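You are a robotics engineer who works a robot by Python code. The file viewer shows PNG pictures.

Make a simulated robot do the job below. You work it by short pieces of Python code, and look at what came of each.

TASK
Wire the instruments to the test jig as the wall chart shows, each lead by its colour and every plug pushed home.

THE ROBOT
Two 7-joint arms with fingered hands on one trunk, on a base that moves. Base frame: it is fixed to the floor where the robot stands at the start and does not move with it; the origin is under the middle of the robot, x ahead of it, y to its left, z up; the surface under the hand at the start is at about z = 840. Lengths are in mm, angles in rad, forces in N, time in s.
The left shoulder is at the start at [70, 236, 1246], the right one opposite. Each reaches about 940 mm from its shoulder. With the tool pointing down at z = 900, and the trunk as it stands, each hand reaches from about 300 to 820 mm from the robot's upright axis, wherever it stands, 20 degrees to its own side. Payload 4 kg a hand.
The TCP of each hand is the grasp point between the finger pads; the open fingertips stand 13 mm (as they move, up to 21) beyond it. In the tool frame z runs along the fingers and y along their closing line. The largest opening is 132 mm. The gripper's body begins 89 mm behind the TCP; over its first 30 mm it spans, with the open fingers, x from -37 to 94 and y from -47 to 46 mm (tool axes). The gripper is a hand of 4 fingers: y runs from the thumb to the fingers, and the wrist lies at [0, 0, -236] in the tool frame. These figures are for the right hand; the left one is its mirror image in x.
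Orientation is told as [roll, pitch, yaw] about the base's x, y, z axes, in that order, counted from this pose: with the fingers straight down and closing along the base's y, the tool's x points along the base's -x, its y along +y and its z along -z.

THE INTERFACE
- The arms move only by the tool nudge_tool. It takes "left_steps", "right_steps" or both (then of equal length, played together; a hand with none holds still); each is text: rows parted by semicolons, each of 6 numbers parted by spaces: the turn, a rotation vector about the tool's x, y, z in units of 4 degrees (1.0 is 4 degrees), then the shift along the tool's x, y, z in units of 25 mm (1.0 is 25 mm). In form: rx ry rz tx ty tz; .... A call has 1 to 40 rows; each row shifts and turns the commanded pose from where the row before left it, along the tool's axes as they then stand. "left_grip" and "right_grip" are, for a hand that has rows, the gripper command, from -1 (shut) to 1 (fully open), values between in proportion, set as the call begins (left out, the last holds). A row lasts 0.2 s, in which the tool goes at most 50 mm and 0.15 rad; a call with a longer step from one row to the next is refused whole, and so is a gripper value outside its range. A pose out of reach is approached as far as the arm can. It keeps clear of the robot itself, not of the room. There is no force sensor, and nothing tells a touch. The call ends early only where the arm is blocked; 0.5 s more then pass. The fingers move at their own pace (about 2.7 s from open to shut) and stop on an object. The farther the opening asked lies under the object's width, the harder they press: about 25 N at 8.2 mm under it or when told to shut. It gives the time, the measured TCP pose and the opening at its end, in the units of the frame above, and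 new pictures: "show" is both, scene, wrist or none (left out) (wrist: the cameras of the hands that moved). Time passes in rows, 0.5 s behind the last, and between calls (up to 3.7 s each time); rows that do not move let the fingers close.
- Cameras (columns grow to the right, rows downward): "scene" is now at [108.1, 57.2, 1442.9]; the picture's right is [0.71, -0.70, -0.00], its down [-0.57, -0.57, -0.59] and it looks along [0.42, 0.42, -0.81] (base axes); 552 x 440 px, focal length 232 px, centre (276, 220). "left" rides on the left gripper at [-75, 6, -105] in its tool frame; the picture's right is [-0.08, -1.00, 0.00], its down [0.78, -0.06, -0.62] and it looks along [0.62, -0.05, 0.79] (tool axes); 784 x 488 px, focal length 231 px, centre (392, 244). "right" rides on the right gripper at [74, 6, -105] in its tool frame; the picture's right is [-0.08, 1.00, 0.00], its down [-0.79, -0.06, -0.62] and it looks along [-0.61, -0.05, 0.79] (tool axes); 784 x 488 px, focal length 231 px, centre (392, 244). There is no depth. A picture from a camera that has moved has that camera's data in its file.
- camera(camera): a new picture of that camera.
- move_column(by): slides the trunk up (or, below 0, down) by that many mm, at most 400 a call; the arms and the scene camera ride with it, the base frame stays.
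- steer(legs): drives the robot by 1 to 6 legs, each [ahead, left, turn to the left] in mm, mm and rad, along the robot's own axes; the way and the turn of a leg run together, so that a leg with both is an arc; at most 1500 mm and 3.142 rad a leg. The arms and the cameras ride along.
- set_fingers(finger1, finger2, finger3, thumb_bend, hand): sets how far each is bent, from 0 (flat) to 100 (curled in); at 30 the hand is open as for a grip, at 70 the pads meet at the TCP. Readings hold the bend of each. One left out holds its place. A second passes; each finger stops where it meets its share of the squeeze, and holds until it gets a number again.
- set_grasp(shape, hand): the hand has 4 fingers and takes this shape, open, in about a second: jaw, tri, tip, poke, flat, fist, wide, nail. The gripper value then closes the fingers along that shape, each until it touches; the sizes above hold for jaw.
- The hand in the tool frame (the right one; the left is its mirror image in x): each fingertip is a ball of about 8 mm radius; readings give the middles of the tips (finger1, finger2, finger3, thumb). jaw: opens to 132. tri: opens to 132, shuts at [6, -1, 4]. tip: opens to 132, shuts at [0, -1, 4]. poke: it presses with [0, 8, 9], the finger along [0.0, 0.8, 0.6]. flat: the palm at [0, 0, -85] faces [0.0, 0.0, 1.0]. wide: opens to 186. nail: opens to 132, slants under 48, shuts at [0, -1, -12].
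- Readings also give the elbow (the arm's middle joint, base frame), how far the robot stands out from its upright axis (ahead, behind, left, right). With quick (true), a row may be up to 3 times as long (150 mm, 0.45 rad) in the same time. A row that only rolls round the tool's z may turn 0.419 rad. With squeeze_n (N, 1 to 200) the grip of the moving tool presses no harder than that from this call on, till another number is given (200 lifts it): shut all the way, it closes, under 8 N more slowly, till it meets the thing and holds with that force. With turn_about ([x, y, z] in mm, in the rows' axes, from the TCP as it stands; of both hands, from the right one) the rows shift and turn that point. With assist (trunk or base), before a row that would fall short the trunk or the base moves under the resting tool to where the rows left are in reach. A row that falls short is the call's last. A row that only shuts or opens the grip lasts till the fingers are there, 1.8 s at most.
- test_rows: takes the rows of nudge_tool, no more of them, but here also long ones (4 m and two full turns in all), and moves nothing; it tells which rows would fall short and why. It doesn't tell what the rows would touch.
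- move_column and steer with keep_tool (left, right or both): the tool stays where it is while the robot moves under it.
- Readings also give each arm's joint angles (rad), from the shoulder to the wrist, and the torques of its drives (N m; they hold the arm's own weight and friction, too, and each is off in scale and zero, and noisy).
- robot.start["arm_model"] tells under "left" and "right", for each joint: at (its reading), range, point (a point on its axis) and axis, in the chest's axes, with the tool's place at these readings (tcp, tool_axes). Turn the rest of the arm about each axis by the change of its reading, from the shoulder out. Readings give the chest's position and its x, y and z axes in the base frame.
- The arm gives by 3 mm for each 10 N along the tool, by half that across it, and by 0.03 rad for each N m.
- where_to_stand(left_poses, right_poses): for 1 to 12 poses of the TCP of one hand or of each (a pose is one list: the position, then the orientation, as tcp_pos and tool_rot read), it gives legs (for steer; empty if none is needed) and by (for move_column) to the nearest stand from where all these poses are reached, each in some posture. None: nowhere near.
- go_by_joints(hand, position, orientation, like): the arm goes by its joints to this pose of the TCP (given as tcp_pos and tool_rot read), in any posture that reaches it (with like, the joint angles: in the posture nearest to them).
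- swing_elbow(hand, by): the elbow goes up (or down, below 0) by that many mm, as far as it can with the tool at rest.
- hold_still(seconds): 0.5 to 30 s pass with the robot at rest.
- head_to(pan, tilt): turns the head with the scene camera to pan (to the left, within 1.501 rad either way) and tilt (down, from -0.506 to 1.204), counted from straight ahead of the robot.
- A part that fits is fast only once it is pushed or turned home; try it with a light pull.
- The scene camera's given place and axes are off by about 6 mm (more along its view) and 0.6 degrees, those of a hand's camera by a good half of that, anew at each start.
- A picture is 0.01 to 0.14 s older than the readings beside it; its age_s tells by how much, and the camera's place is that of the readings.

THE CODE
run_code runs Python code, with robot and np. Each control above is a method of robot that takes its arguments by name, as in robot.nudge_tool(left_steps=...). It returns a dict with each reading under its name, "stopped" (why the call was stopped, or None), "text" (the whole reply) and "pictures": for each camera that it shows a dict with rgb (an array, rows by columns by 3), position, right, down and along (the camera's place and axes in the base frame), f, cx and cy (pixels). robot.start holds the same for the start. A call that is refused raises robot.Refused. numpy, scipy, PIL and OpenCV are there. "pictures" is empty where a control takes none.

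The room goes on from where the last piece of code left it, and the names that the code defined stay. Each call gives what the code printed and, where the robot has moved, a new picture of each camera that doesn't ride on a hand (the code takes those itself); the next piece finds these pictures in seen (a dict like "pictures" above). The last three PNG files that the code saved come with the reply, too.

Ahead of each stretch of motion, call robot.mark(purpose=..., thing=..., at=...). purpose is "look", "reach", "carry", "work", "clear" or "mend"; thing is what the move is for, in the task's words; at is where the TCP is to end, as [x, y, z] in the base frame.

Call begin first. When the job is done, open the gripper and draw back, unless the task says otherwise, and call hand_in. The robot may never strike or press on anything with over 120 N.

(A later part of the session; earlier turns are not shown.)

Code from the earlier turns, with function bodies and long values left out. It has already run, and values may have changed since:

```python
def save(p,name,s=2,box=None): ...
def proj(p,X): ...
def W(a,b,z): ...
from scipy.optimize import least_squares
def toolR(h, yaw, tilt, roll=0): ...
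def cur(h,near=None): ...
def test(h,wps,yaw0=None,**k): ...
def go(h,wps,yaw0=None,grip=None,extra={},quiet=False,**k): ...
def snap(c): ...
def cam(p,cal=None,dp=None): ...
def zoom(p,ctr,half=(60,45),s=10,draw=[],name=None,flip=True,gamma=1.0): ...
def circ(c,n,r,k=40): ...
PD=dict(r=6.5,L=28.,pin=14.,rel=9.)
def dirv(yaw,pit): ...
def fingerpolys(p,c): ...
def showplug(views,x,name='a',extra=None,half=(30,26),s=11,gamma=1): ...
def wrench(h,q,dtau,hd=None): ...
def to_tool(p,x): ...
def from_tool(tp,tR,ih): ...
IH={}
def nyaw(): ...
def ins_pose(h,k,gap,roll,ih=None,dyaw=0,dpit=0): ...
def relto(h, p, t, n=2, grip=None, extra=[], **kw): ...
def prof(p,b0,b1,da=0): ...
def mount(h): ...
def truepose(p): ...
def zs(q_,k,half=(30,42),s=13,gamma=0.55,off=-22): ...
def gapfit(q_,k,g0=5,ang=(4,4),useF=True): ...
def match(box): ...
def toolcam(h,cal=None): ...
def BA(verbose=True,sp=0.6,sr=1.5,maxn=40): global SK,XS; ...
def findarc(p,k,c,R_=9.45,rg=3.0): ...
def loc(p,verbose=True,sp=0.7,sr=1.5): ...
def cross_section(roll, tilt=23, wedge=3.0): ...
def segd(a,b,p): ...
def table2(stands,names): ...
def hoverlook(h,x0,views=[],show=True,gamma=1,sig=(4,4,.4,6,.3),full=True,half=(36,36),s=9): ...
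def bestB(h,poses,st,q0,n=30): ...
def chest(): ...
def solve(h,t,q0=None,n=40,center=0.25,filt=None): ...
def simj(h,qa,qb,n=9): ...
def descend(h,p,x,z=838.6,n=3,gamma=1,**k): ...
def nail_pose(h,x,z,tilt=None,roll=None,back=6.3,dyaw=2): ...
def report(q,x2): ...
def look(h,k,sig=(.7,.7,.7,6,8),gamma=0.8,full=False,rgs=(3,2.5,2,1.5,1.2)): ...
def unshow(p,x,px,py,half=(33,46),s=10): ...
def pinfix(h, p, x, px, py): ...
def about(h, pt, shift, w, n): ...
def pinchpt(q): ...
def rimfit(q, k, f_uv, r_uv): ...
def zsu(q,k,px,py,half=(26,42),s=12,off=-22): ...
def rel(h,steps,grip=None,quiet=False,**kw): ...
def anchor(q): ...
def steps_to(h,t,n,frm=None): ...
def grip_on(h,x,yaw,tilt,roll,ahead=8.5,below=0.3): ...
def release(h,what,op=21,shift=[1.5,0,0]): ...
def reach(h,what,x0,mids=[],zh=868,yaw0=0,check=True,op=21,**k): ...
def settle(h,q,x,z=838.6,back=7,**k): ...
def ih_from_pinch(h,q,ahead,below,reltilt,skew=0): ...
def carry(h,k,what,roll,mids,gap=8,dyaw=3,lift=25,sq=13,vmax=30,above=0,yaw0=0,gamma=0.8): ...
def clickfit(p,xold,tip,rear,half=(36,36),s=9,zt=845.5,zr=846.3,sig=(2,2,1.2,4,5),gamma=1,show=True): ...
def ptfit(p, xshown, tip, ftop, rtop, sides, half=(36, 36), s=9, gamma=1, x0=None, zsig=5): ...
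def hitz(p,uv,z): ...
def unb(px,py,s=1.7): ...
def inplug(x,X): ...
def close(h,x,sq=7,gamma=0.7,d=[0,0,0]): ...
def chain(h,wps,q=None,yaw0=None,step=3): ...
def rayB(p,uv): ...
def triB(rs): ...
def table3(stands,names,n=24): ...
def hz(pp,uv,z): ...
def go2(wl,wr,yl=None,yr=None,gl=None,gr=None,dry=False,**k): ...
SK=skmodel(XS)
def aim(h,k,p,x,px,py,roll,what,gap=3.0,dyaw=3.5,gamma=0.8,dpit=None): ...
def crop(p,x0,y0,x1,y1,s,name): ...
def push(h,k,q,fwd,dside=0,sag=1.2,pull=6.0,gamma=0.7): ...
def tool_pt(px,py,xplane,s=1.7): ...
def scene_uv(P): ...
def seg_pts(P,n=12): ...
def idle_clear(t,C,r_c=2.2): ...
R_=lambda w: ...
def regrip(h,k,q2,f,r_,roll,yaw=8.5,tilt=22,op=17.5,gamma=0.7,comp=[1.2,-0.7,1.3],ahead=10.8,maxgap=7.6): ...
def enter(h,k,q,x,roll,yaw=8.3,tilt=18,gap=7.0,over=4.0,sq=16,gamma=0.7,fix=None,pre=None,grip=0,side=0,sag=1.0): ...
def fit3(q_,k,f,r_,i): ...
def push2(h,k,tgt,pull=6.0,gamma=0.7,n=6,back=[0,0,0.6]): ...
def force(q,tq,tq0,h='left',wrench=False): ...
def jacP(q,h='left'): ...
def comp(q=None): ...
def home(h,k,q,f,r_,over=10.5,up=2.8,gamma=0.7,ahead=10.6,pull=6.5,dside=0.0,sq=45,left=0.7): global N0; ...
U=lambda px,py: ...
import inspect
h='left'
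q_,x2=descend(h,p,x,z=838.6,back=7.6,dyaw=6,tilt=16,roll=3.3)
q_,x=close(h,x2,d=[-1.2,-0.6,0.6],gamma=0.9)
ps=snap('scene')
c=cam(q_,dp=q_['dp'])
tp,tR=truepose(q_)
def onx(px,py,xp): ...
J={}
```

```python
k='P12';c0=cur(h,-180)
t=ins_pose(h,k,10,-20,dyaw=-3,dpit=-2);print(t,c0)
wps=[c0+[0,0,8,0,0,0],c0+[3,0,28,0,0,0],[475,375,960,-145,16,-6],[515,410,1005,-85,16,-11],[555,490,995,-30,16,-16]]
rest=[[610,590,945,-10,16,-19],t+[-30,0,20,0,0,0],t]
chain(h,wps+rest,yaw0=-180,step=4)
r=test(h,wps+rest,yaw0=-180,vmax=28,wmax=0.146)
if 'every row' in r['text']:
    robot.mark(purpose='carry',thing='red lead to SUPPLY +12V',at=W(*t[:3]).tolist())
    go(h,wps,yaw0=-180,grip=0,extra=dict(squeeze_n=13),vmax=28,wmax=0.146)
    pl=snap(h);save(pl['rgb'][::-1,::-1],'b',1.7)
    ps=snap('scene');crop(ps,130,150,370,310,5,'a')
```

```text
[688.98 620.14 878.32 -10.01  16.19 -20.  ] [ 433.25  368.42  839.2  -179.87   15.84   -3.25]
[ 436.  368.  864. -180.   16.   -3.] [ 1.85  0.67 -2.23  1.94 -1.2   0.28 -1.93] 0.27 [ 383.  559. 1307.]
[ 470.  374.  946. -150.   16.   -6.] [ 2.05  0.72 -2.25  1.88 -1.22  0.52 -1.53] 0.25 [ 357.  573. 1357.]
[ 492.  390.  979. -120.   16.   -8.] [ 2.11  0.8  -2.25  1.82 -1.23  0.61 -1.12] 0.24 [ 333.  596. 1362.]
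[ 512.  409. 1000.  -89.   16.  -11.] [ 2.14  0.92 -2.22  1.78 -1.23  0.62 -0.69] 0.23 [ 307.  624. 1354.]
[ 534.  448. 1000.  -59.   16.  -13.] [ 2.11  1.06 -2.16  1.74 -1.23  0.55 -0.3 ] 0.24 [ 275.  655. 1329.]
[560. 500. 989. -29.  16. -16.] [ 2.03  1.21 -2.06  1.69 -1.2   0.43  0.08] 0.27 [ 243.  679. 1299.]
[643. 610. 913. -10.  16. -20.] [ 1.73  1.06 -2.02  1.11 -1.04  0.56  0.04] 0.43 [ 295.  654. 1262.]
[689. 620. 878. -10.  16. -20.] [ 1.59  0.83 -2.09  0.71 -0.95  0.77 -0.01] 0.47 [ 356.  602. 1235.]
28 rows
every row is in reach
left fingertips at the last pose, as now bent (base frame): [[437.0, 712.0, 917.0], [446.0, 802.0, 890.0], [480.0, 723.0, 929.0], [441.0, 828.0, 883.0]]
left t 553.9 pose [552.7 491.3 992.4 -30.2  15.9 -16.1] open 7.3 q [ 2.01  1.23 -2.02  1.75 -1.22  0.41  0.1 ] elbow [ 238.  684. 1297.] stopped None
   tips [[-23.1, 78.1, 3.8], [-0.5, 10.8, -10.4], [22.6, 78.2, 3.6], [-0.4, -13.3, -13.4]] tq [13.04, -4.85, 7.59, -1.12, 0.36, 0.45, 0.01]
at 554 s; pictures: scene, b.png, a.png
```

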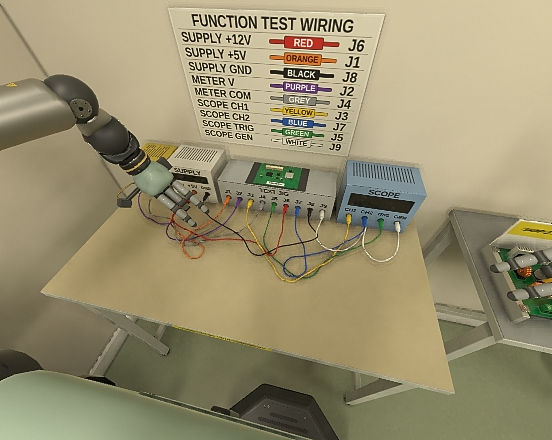

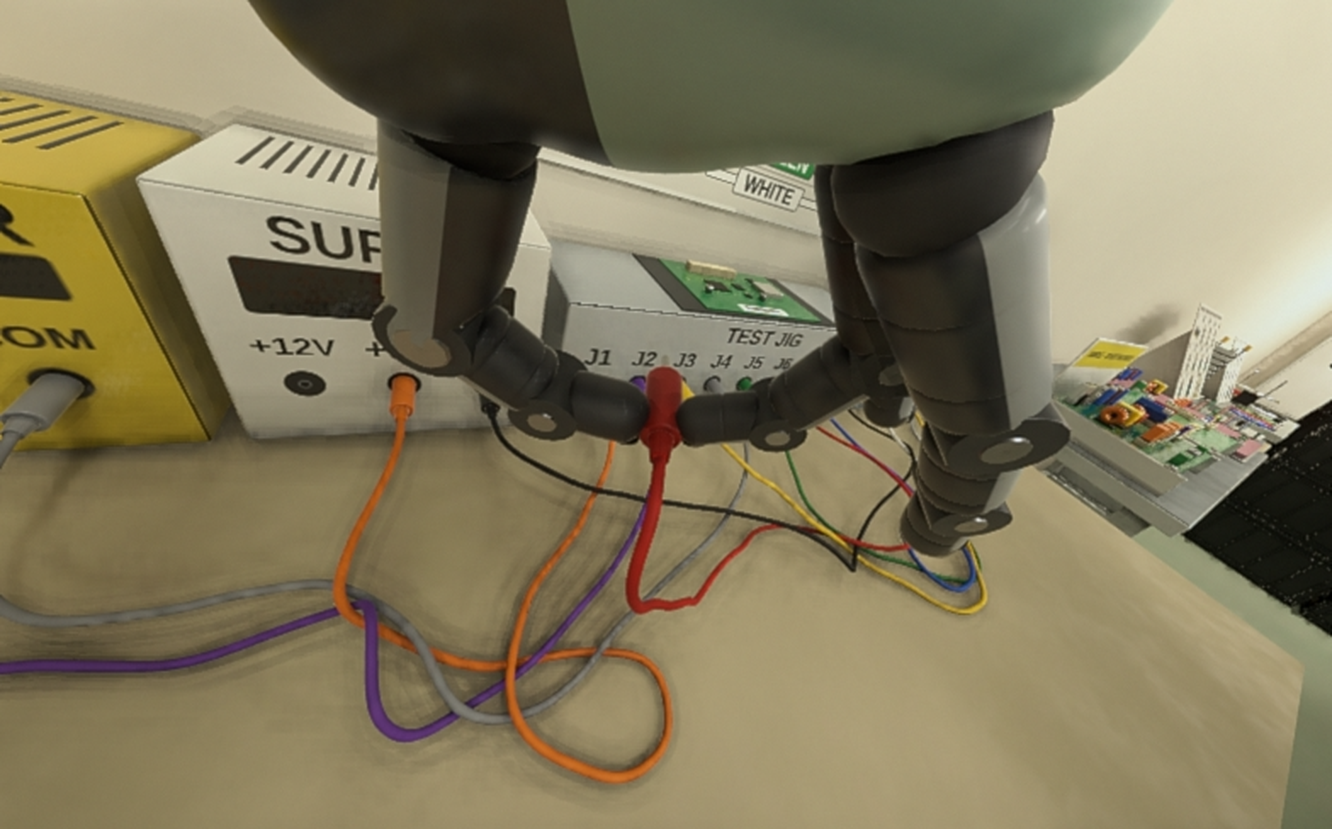

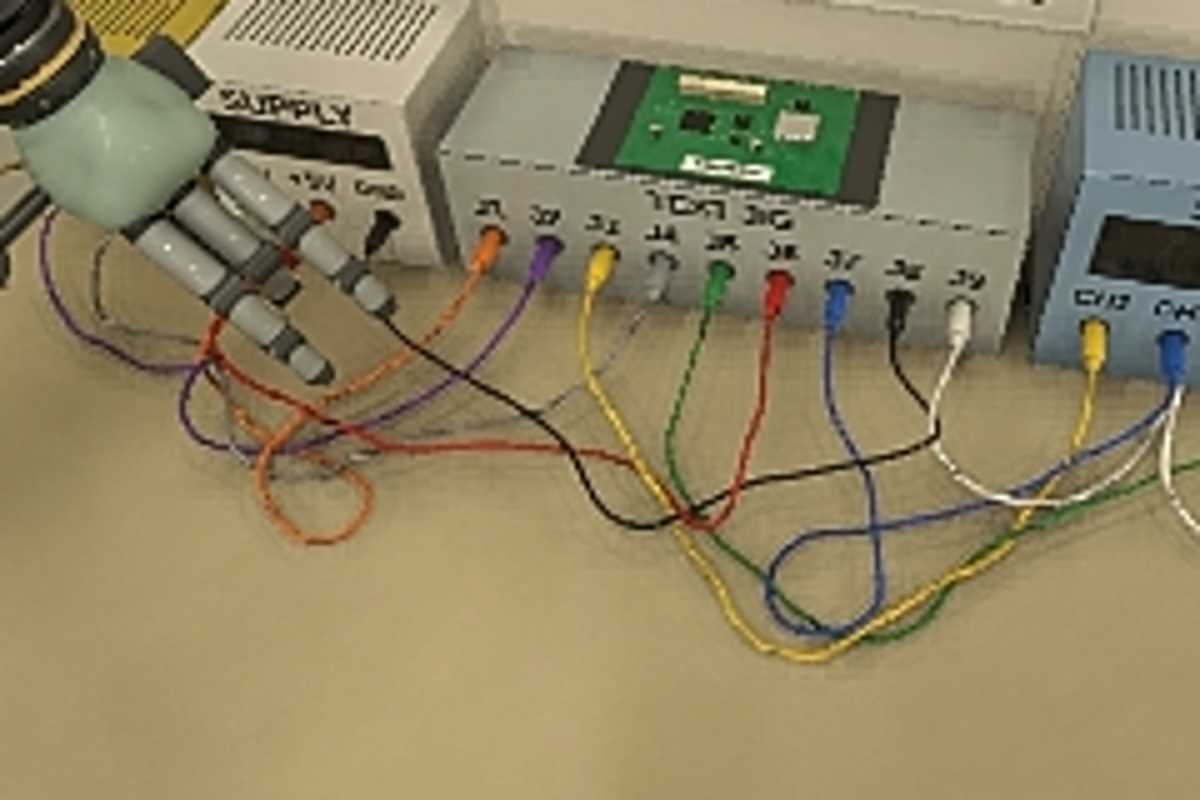

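```python
go(h,rest,vmax=26,wmax=0.146)
p,x,e=look(h,k,full=True)
```

```text
left t 557.3 pose [689.1 621.2 879.   -9.9  16.4 -20. ] open 6.6 q [ 1.64  0.87 -2.15  0.8  -0.88  0.75  0.06] elbow [ 349.  616. 1245.] stopped None
   tips [[-23.1, 78.1, 3.8], [0.0, 11.0, -11.2], [22.6, 78.2, 3.6], [-0.4, -13.3, -13.4]] tq [18.88, -0.36, 5.06, -2.48, 0.36, 0.36, -0.01]
loc [ 0.16  0.1   0.85 -0.62 -0.15  1.43] {'V*': [0.1, -0.1], 'P12*': [-0.6, 0.0], 'P5*': [-0.1, -0.0], 'GND*': [0.3, 0.5]}
moved in hand [-0.19 -0.26  0.76 -0.35  8.95] sd [0.46 0.18 0.34 0.37 0.82]
true [690.12 620.9  879.68] plug [694.15 624.54 887.85  -4.03   7.1 ] ahead of pinch 6.6 side -0.5 below 3.6 skew -3.0 rel tilt 7.7
tip - socket [-9.28  0.61  6.29]
at 557 s; pictures: scene, a.png, b.png
```

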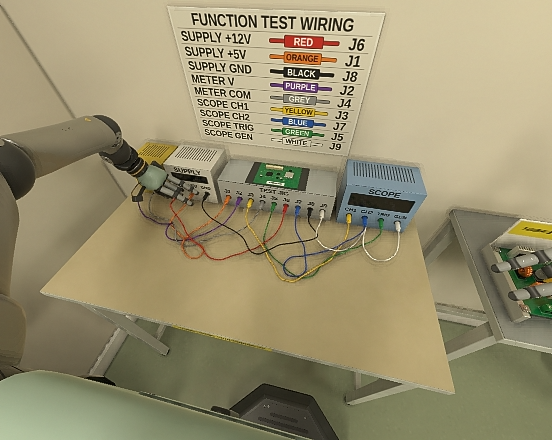

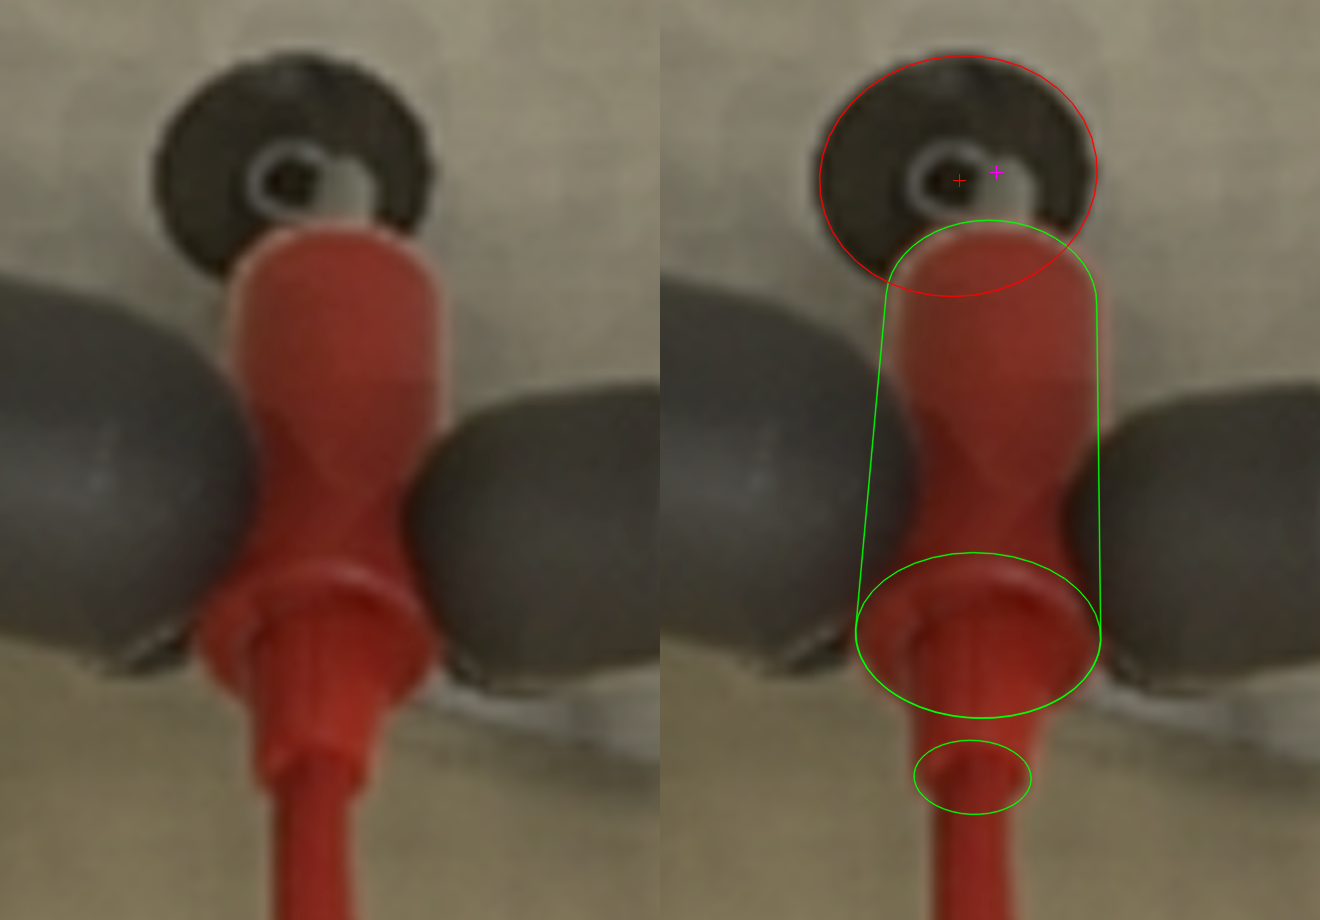

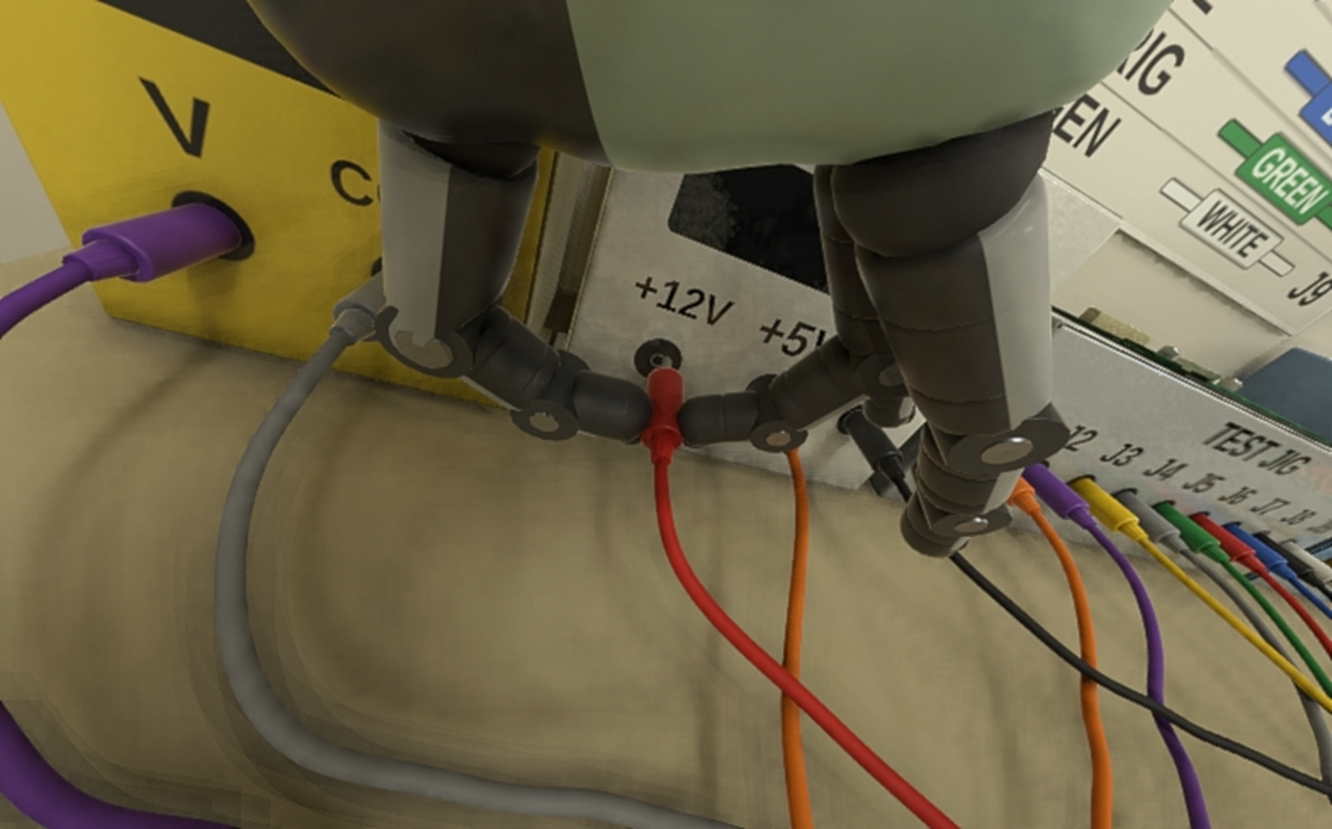

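```python
p,x=aim(h,k,p,x,344,173,-20,'red plug into SUPPLY +12V',dpit=3.5,dyaw=3,gap=4.2)
```

```text
plug [694.14 624.38 887.9   -4.74   7.32] tip [720.08 622.23 891.25]
delta [ 4.46 -0.43 -4.46] [694.58 620.47 875.22  -7.57  12.27 -20.  ]
left t 558.2 pose [692.8 618.2 877.   -7.5  12.2 -20.1] open 6.5 q [ 1.62  0.75 -2.24  0.65 -0.92  0.87  0.08] elbow [ 371.  586. 1240.] stopped None
   tips [[-23.1, 78.1, 3.8], [0.0, 11.0, -11.2], [22.6, 78.2, 3.6], [-0.4, -13.3, -13.4]] tq [19.02, -0.26, 3.82, -3.47, 0.27, 0.45, -0.05]
tip - socket [-3.68 -1.36  1.79] [699.59 622.4  885.    -3.65   3.49]
at 558 s; pictures: scene, a.png
```

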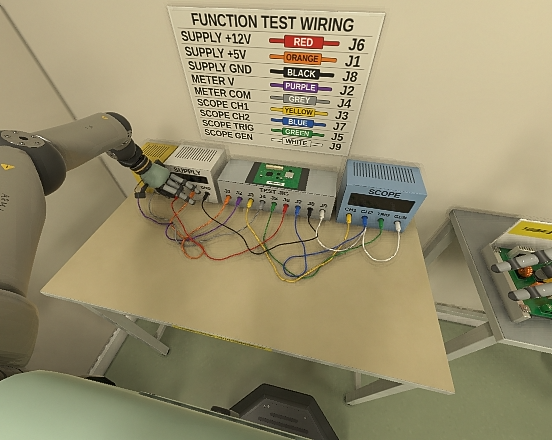

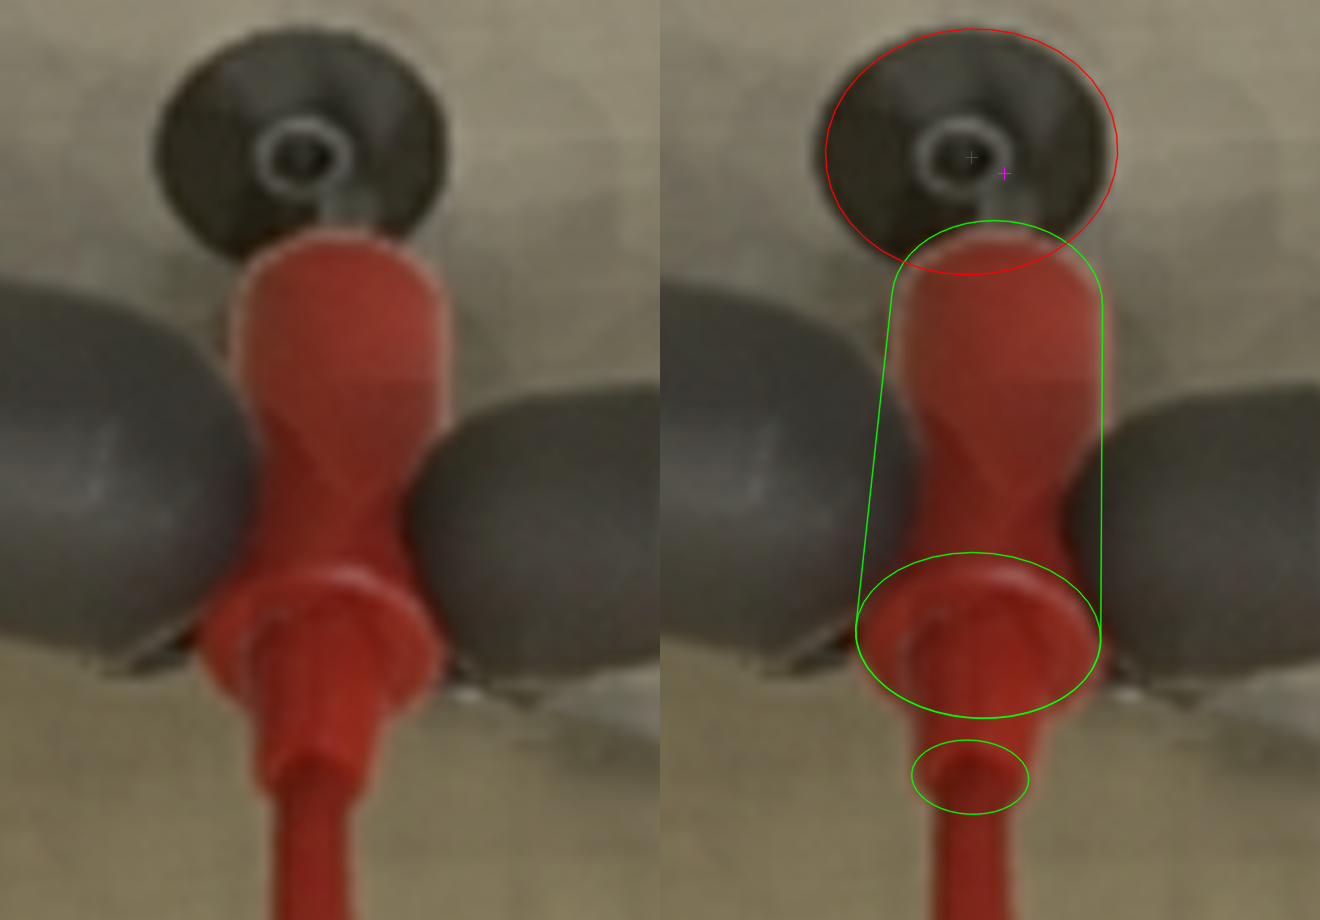

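```python
rel(h,[[1.0,2.1,-0.8]])
q=loc(snap(h),False);x2=from_tool(*truepose(q),IH[h]);q['x']=x2;anchor(q)
print('tip - socket',x2[:3]+dirv(*x2[3:])*26.25-SK[k],x2,truepose(q)[0])
showplug([q],x2,'a',extra=lambda c:[(proj(c,circ(SK[k],[1,0,0],9.4)),(255,0,0)),(proj(c,SK[k]),(255,0,0))],half=(33,46),s=10,gamma=0.65)
p,x=q,x2
```

```text
left t 558.8 pose [694.3 620.9 873.6  -7.5  12.1 -20.1] open 6.5 q [ 1.61  0.74 -2.25  0.62 -0.91  0.89  0.08] elbow [ 374.  586. 1235.] stopped None
   tips [[-23.1, 78.1, 3.8], [0.0, 11.0, -11.2], [22.6, 78.2, 3.6], [-0.4, -13.3, -13.4]] tq [20.42, -0.27, 4.3, -3.65, 0.68, 0.16, -0.02]
tip - socket [-3.15  0.55 -0.56] [700.12 624.33 882.71  -3.67   3.37] [695.61 620.84 874.75]
at 559 s; pictures: scene, a.png
```

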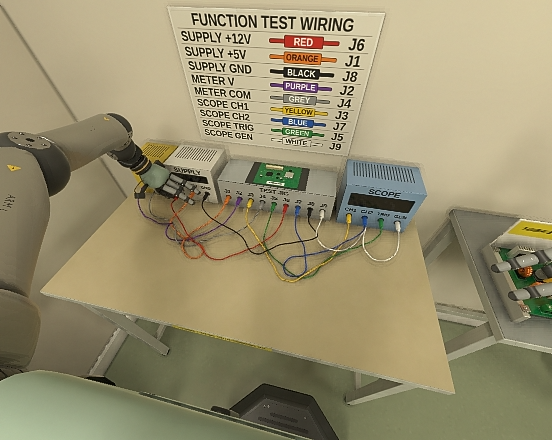

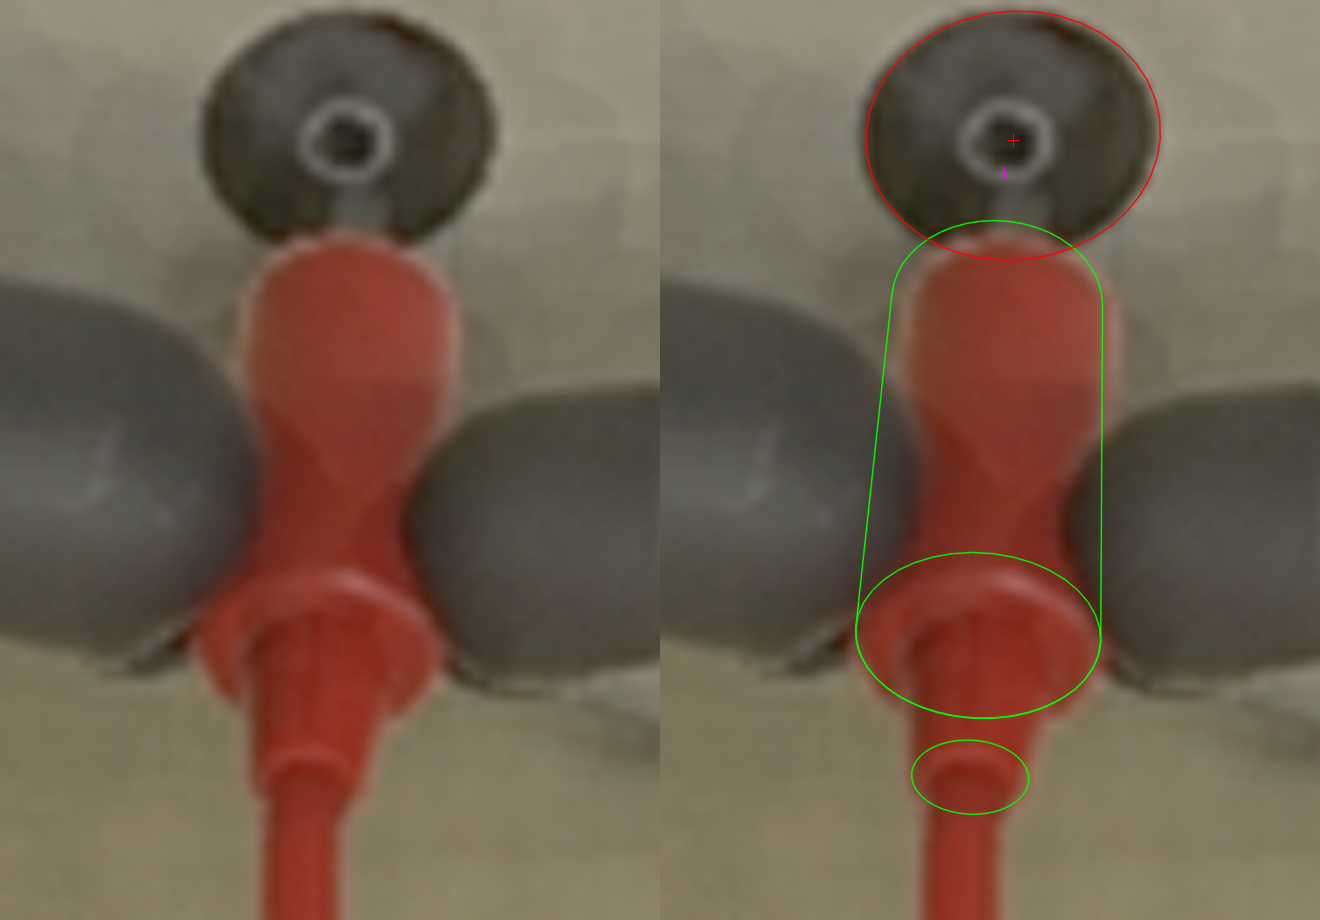

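```python
pc_=p
robot.mark(purpose='mend',thing='red plug into SUPPLY +12V',at=W(*(cur(h)[:3]+[-3,0.8,3])).tolist())
rel(h,[[-2.2,0,0.8],[-0.8,0.8,2.2]])
q=loc(snap(h));x2=from_tool(*truepose(q),IH[h]);q['x']=x2;anchor(q)
print('tip - socket',x2[:3]+dirv(*x2[3:])*26.25-SK[k],x2,truepose(q)[0])
showplug([q],x2,'a',extra=lambda c:[(proj(c,circ(SK[k],[1,0,0],9.4)),(255,0,0)),(proj(c,SK[k]),(255,0,0))],half=(33,46),s=10,gamma=0.65)
p,x=q,x2
```

```text
left t 559.6 pose [692.5 620.1 878.6  -7.5  12.2 -20.1] open 6.1 q [ 1.62  0.76 -2.24  0.65 -0.92  0.87  0.07] elbow [ 370.  587. 1242.] stopped None
   tips [[-23.1, 77.7, 3.9], [0.8, 10.2, -9.4], [22.6, 78.2, 3.6], [-0.4, -13.3, -13.4]] tq [18.91, -0.89, 3.73, -3.63, 0.29, 0.55, -0.02]
loc [-0.64 -0.39  1.36  0.08 -0.25  2.12] {'V*': [0.2, -0.0], 'P12*': [-1.1, -0.1], 'GND*': [-0.4, 0.1], 'J2*': [0.3, 0.2]}
tip - socket [-6.03  2.01  1.92] [697.24 625.81 885.16  -3.73   3.43] [692.74 622.32 877.19]
at 560 s; pictures: scene, a.png
```

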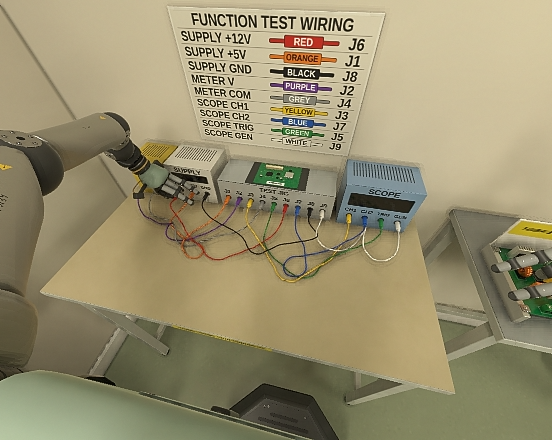

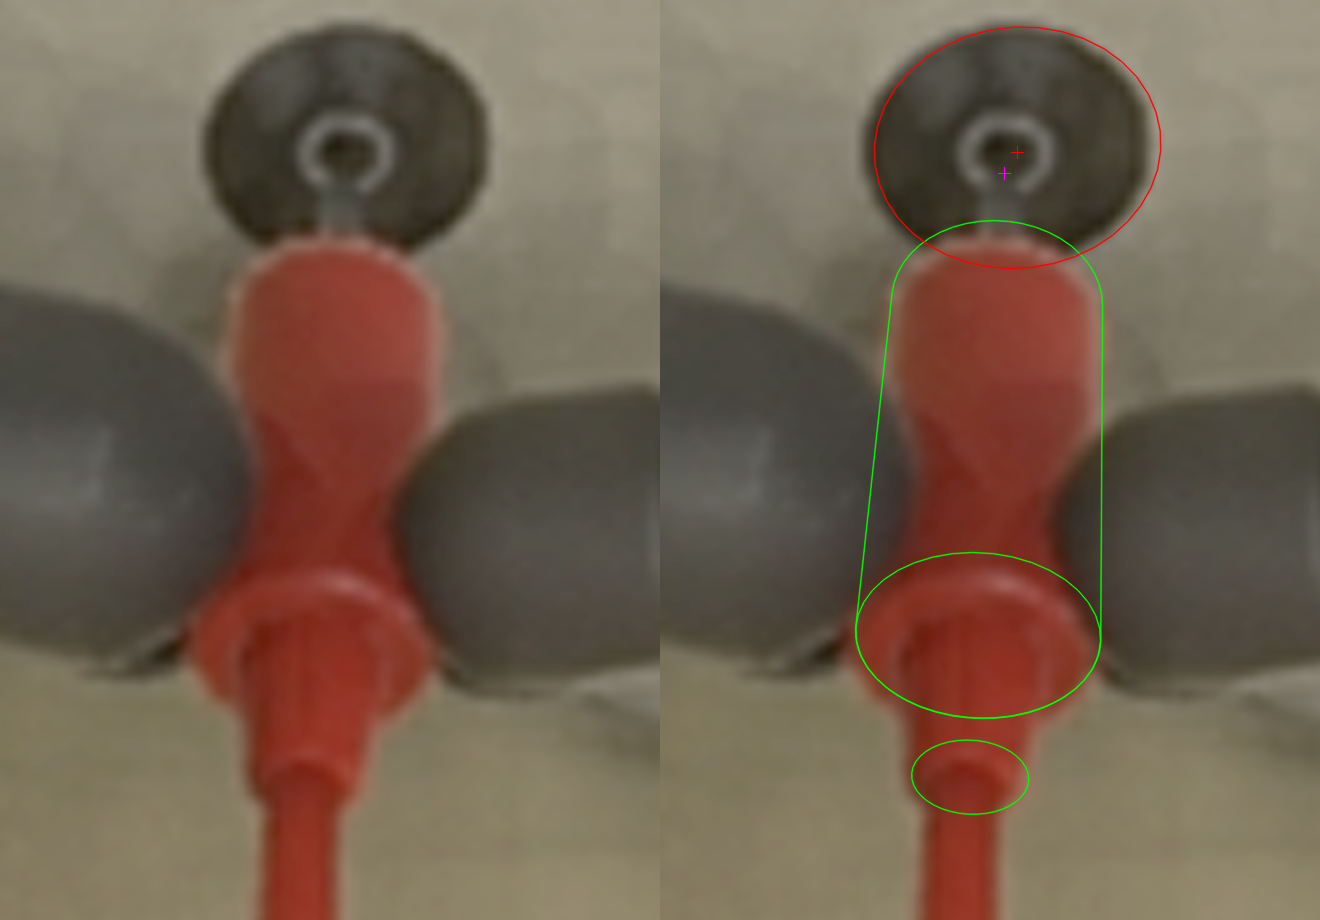

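```python
SK['P12']=SK['P12']+[0,0.6,0]
q=loc(p);c=cam(q,dp=q['dp']);anchor(q)
uvt=np.array(unshow(q,x,340,197));uvr=np.array(unshow(q,x,314,580));uvf=np.array(unshow(q,x,334,241))
print('true',truepose(q)[0])
def tops(xx):
    d=dirv(*xx[3:]);out=[]
    for s_,r_ in ((PD['L']/2,6.2),(-PD['L']/2-0.6,5.8)):
        C_=xx[:3]+d*s_;uv=proj(c,circ(C_,d,r_,90));out.append([proj(c,C_)[0],uv[:,1].max()])
    return np.array(out)
def f(xx):
    tip=xx[:3]+dirv(*xx[3:])*26.25
    return np.r_[(proj(c,tip)-uvt)/0.5,((tops(xx)-[uvf,uvr])/0.4).ravel(),(tip[0]-(SK[k][0]-2.2))/0.3]
s=least_squares(f,x);xn=s.x;print(xn,s.fun,'tip-socket',xn[:3]+dirv(*xn[3:])*26.25-SK[k]);ihn=report(q,xn)
showplug([q],xn,'a',extra=lambda c:[(proj(c,circ(SK[k],[1,0,0],9.4)),(255,0,0)),(proj(c,SK[k]),(255,0,0))],half=(33,46),s=10,gamma=0.65)
```

```text
loc [-0.58 -0.32  1.36 -0.07 -0.24  1.86] {'V*': [0.2, -0.1], 'P12*': [-0.3, 0.1], 'GND*': [-0.5, 0.0], 'J2*': [0.3, 0.1]}
true [692.8  622.4  877.19]
[701.06 624.05 880.35  -3.66   3.69] [-0.15  0.53  0.17 -0.64 -0.05  0.25 -0.05] tip-socket [-2.22 -0.32 -2.77]
true [692.8  622.4  877.19] plug [701.06 624.05 880.35  -3.66   3.69] ahead of pinch 9.6 side -0.3 below 8.1 skew -2.3 rel tilt 7.4
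at 560 s; pictures: a.png
```

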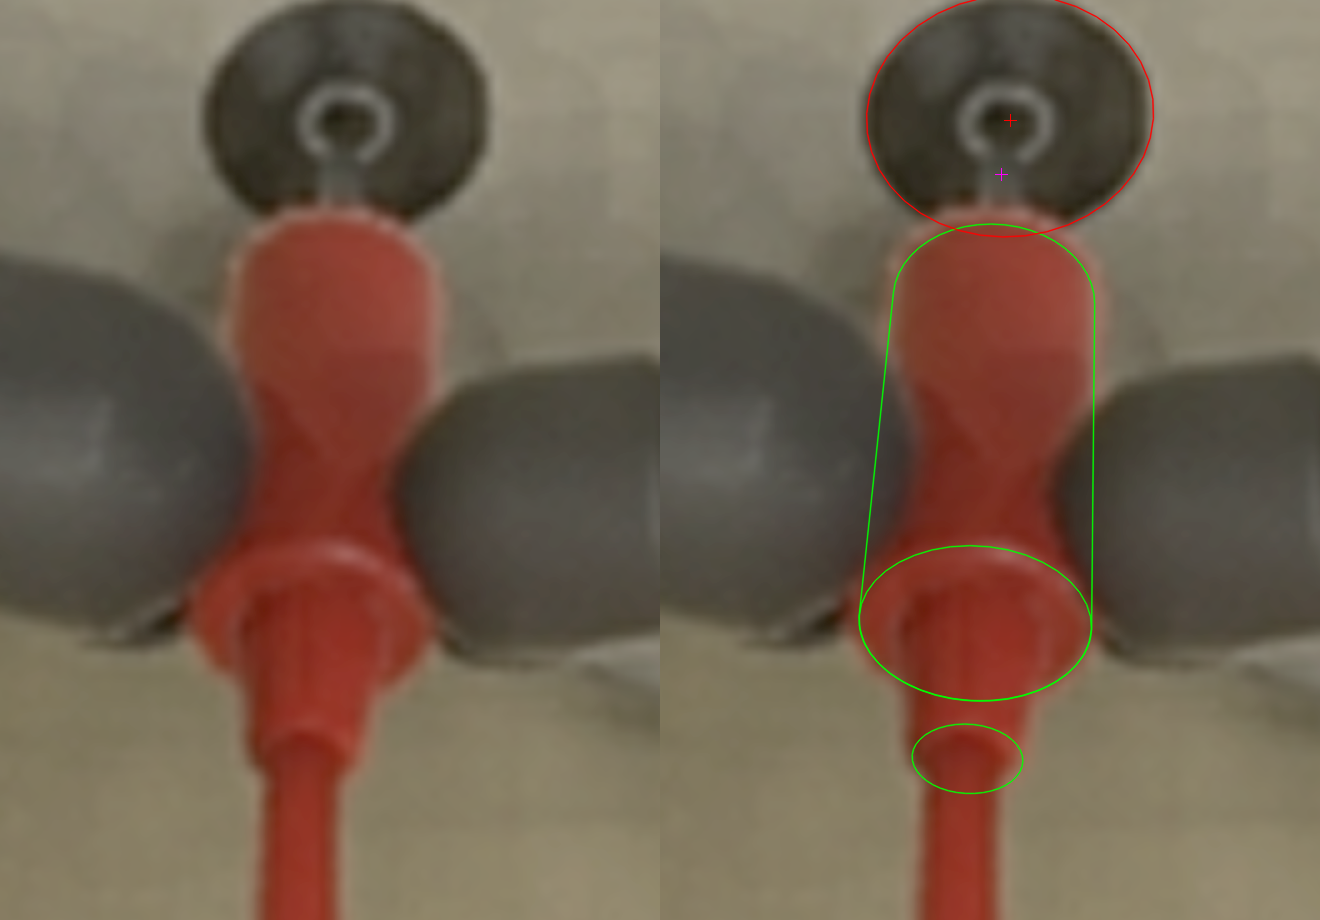

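```python
xm=xn-np.r_[1.0,0,-0.9,0,0]   # the rest of the depth error is put down to the socket's place
IH[h]=to_tool(q,xm)
robot.mark(purpose='work',thing='red plug into SUPPLY +12V',at=W(*(cur(h)[:3]+[12,0,3])).tolist())
rel(h,[[0.3,0,1.8],[1.2,0,1.2]])
q=loc(snap(h),False);x2=from_tool(*truepose(q),IH[h]);q['x']=x2;anchor(q)
print('tip - socket',x2[:3]+dirv(*x2[3:])*26.25-SK[k],x2,truepose(q)[0])
showplug([q],x2,'a',extra=lambda c:[(proj(c,circ(SK[k],[1,0,0],9.4)),(255,0,0)),(proj(c,SK[k]),(255,0,0))],half=(33,46),s=10,gamma=0.65)
p,x=q,x2
```

```text
left t 560.4 pose [692.4 620.8 880.4  -7.5  12.1 -20. ] open 6.1 q [ 1.62  0.75 -2.24  0.65 -0.92  0.88  0.07] elbow [ 373.  586. 1241.] stopped None
   tips [[-23.1, 77.7, 3.9], [0.8, 10.2, -9.4], [22.6, 78.2, 3.6], [-0.4, -13.3, -13.4]] tq [19.07, -0.86, 3.82, -3.72, 0.35, 0.52, -0.01]
tip - socket [-1.77 -0.99  0.96] [701.5  623.34 884.12  -3.58   3.6 ] [694.23 621.68 880.07]
at 560 s; pictures: scene, a.png
```

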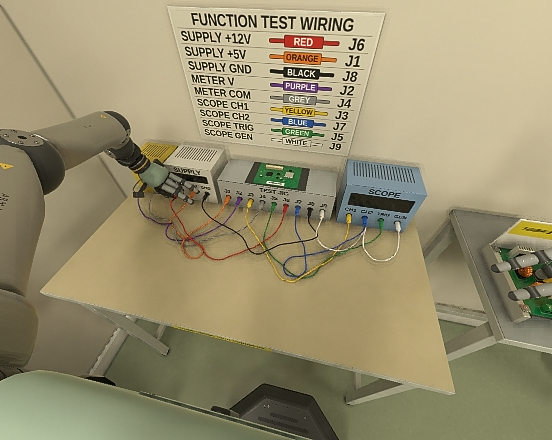

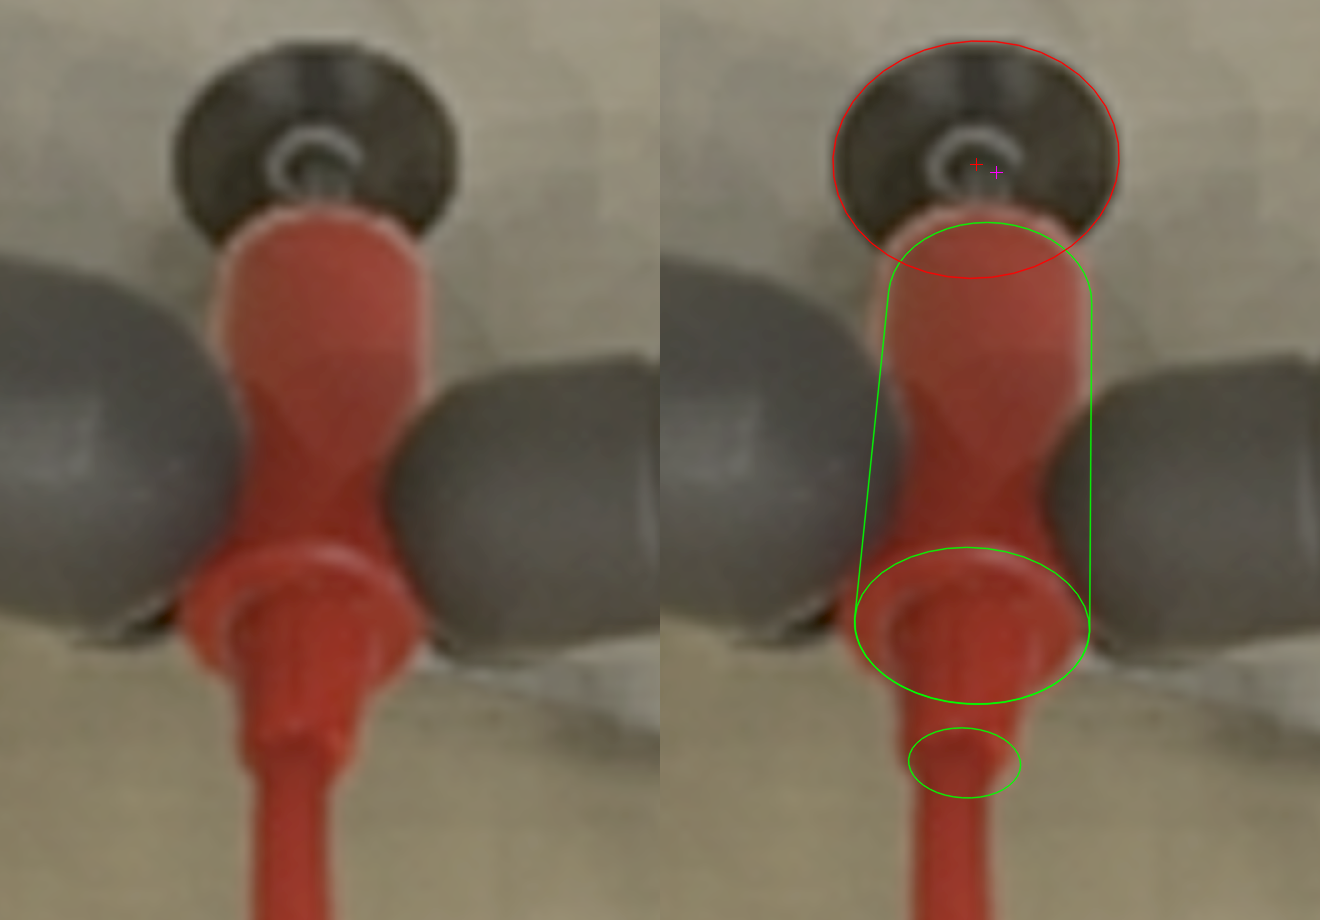

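```python
p2=enter(h,k,p,x,-20,yaw=7.3,tilt=14.2,gap=6.8,fix=(0.4,-0.1),sag=1.2,sq=17,side=-1.2)
```

```text
left t 562.0 pose [703.2 622.4 883.2  -7.5  14.2 -19.9] open 4.4 q [ 1.61  0.76 -2.21  0.65 -0.9   0.85  0.08] elbow [ 370.  588. 1240.] stopped None
   tips [[-23.6, 76.7, 2.8], [0.8, 10.2, -9.4], [23.0, 77.4, 4.3], [-0.1, -14.3, -11.4]] tq [21.77, -1.84, 5.69, -3.35, 1.32, 0.56, -0.06]
[703.87 622.57 882.64] cmd [706.22 619.74 882.54] [27.0, 74.0, 27.0, 89.0]
at 562 s; pictures: scene, a.png
```

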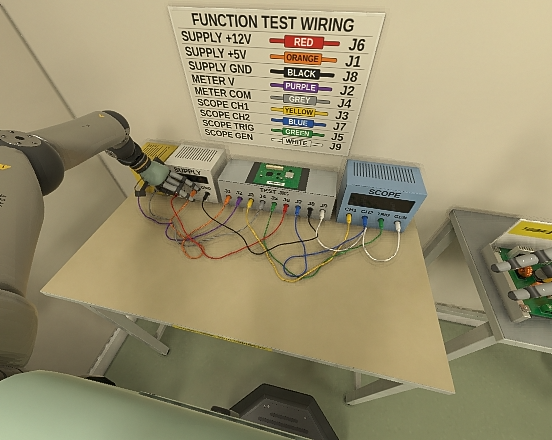

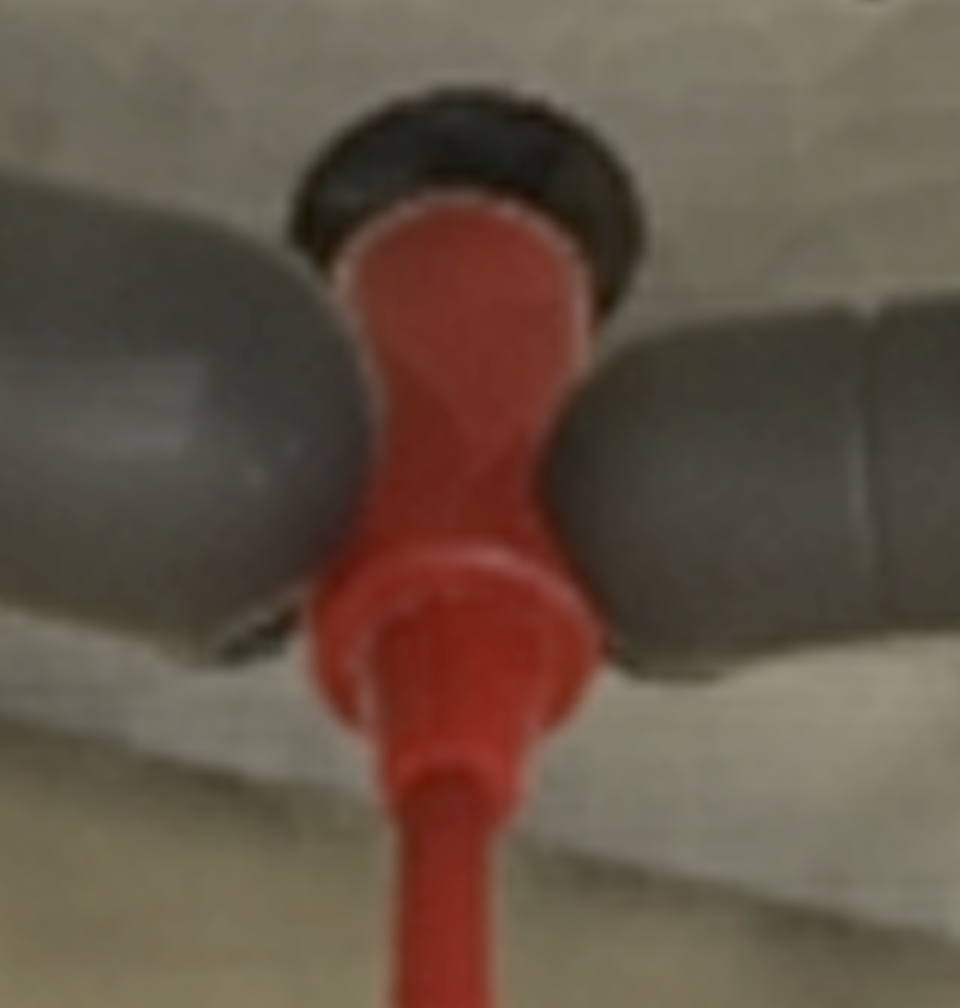

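```python
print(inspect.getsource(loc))
p2=loc(p2)
c=cam(p2,dp=p2['dp'])
im=zoom(p2,proj(c,SK[k])+[0,-22],(40,42),12,[(proj(c,circ(SK[k],[1,0,0],9.4)),(0,255,0))],gamma=0.7);save(im,'a',1)
save(p2['rgb'][::-1,::-1],'b',1.7)
```

```text
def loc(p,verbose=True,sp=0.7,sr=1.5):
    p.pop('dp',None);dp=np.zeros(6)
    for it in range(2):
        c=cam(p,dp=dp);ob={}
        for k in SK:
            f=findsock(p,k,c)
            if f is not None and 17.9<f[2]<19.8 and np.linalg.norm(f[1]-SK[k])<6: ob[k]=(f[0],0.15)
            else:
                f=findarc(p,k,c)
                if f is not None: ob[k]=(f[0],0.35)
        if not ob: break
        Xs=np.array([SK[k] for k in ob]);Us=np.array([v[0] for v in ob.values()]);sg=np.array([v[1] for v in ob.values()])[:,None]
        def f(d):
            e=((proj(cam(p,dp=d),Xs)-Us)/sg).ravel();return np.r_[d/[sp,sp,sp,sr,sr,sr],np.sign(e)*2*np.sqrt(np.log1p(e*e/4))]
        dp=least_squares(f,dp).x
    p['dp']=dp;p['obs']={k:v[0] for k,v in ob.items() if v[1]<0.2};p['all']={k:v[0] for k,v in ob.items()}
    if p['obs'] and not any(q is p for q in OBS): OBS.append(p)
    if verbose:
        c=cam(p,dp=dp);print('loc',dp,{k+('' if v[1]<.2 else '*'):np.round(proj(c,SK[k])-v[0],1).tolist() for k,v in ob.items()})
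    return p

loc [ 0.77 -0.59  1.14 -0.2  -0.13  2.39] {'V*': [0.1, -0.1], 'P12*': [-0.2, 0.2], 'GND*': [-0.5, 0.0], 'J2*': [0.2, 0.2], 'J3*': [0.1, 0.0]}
at 562 s; pictures: a.png, b.png
```

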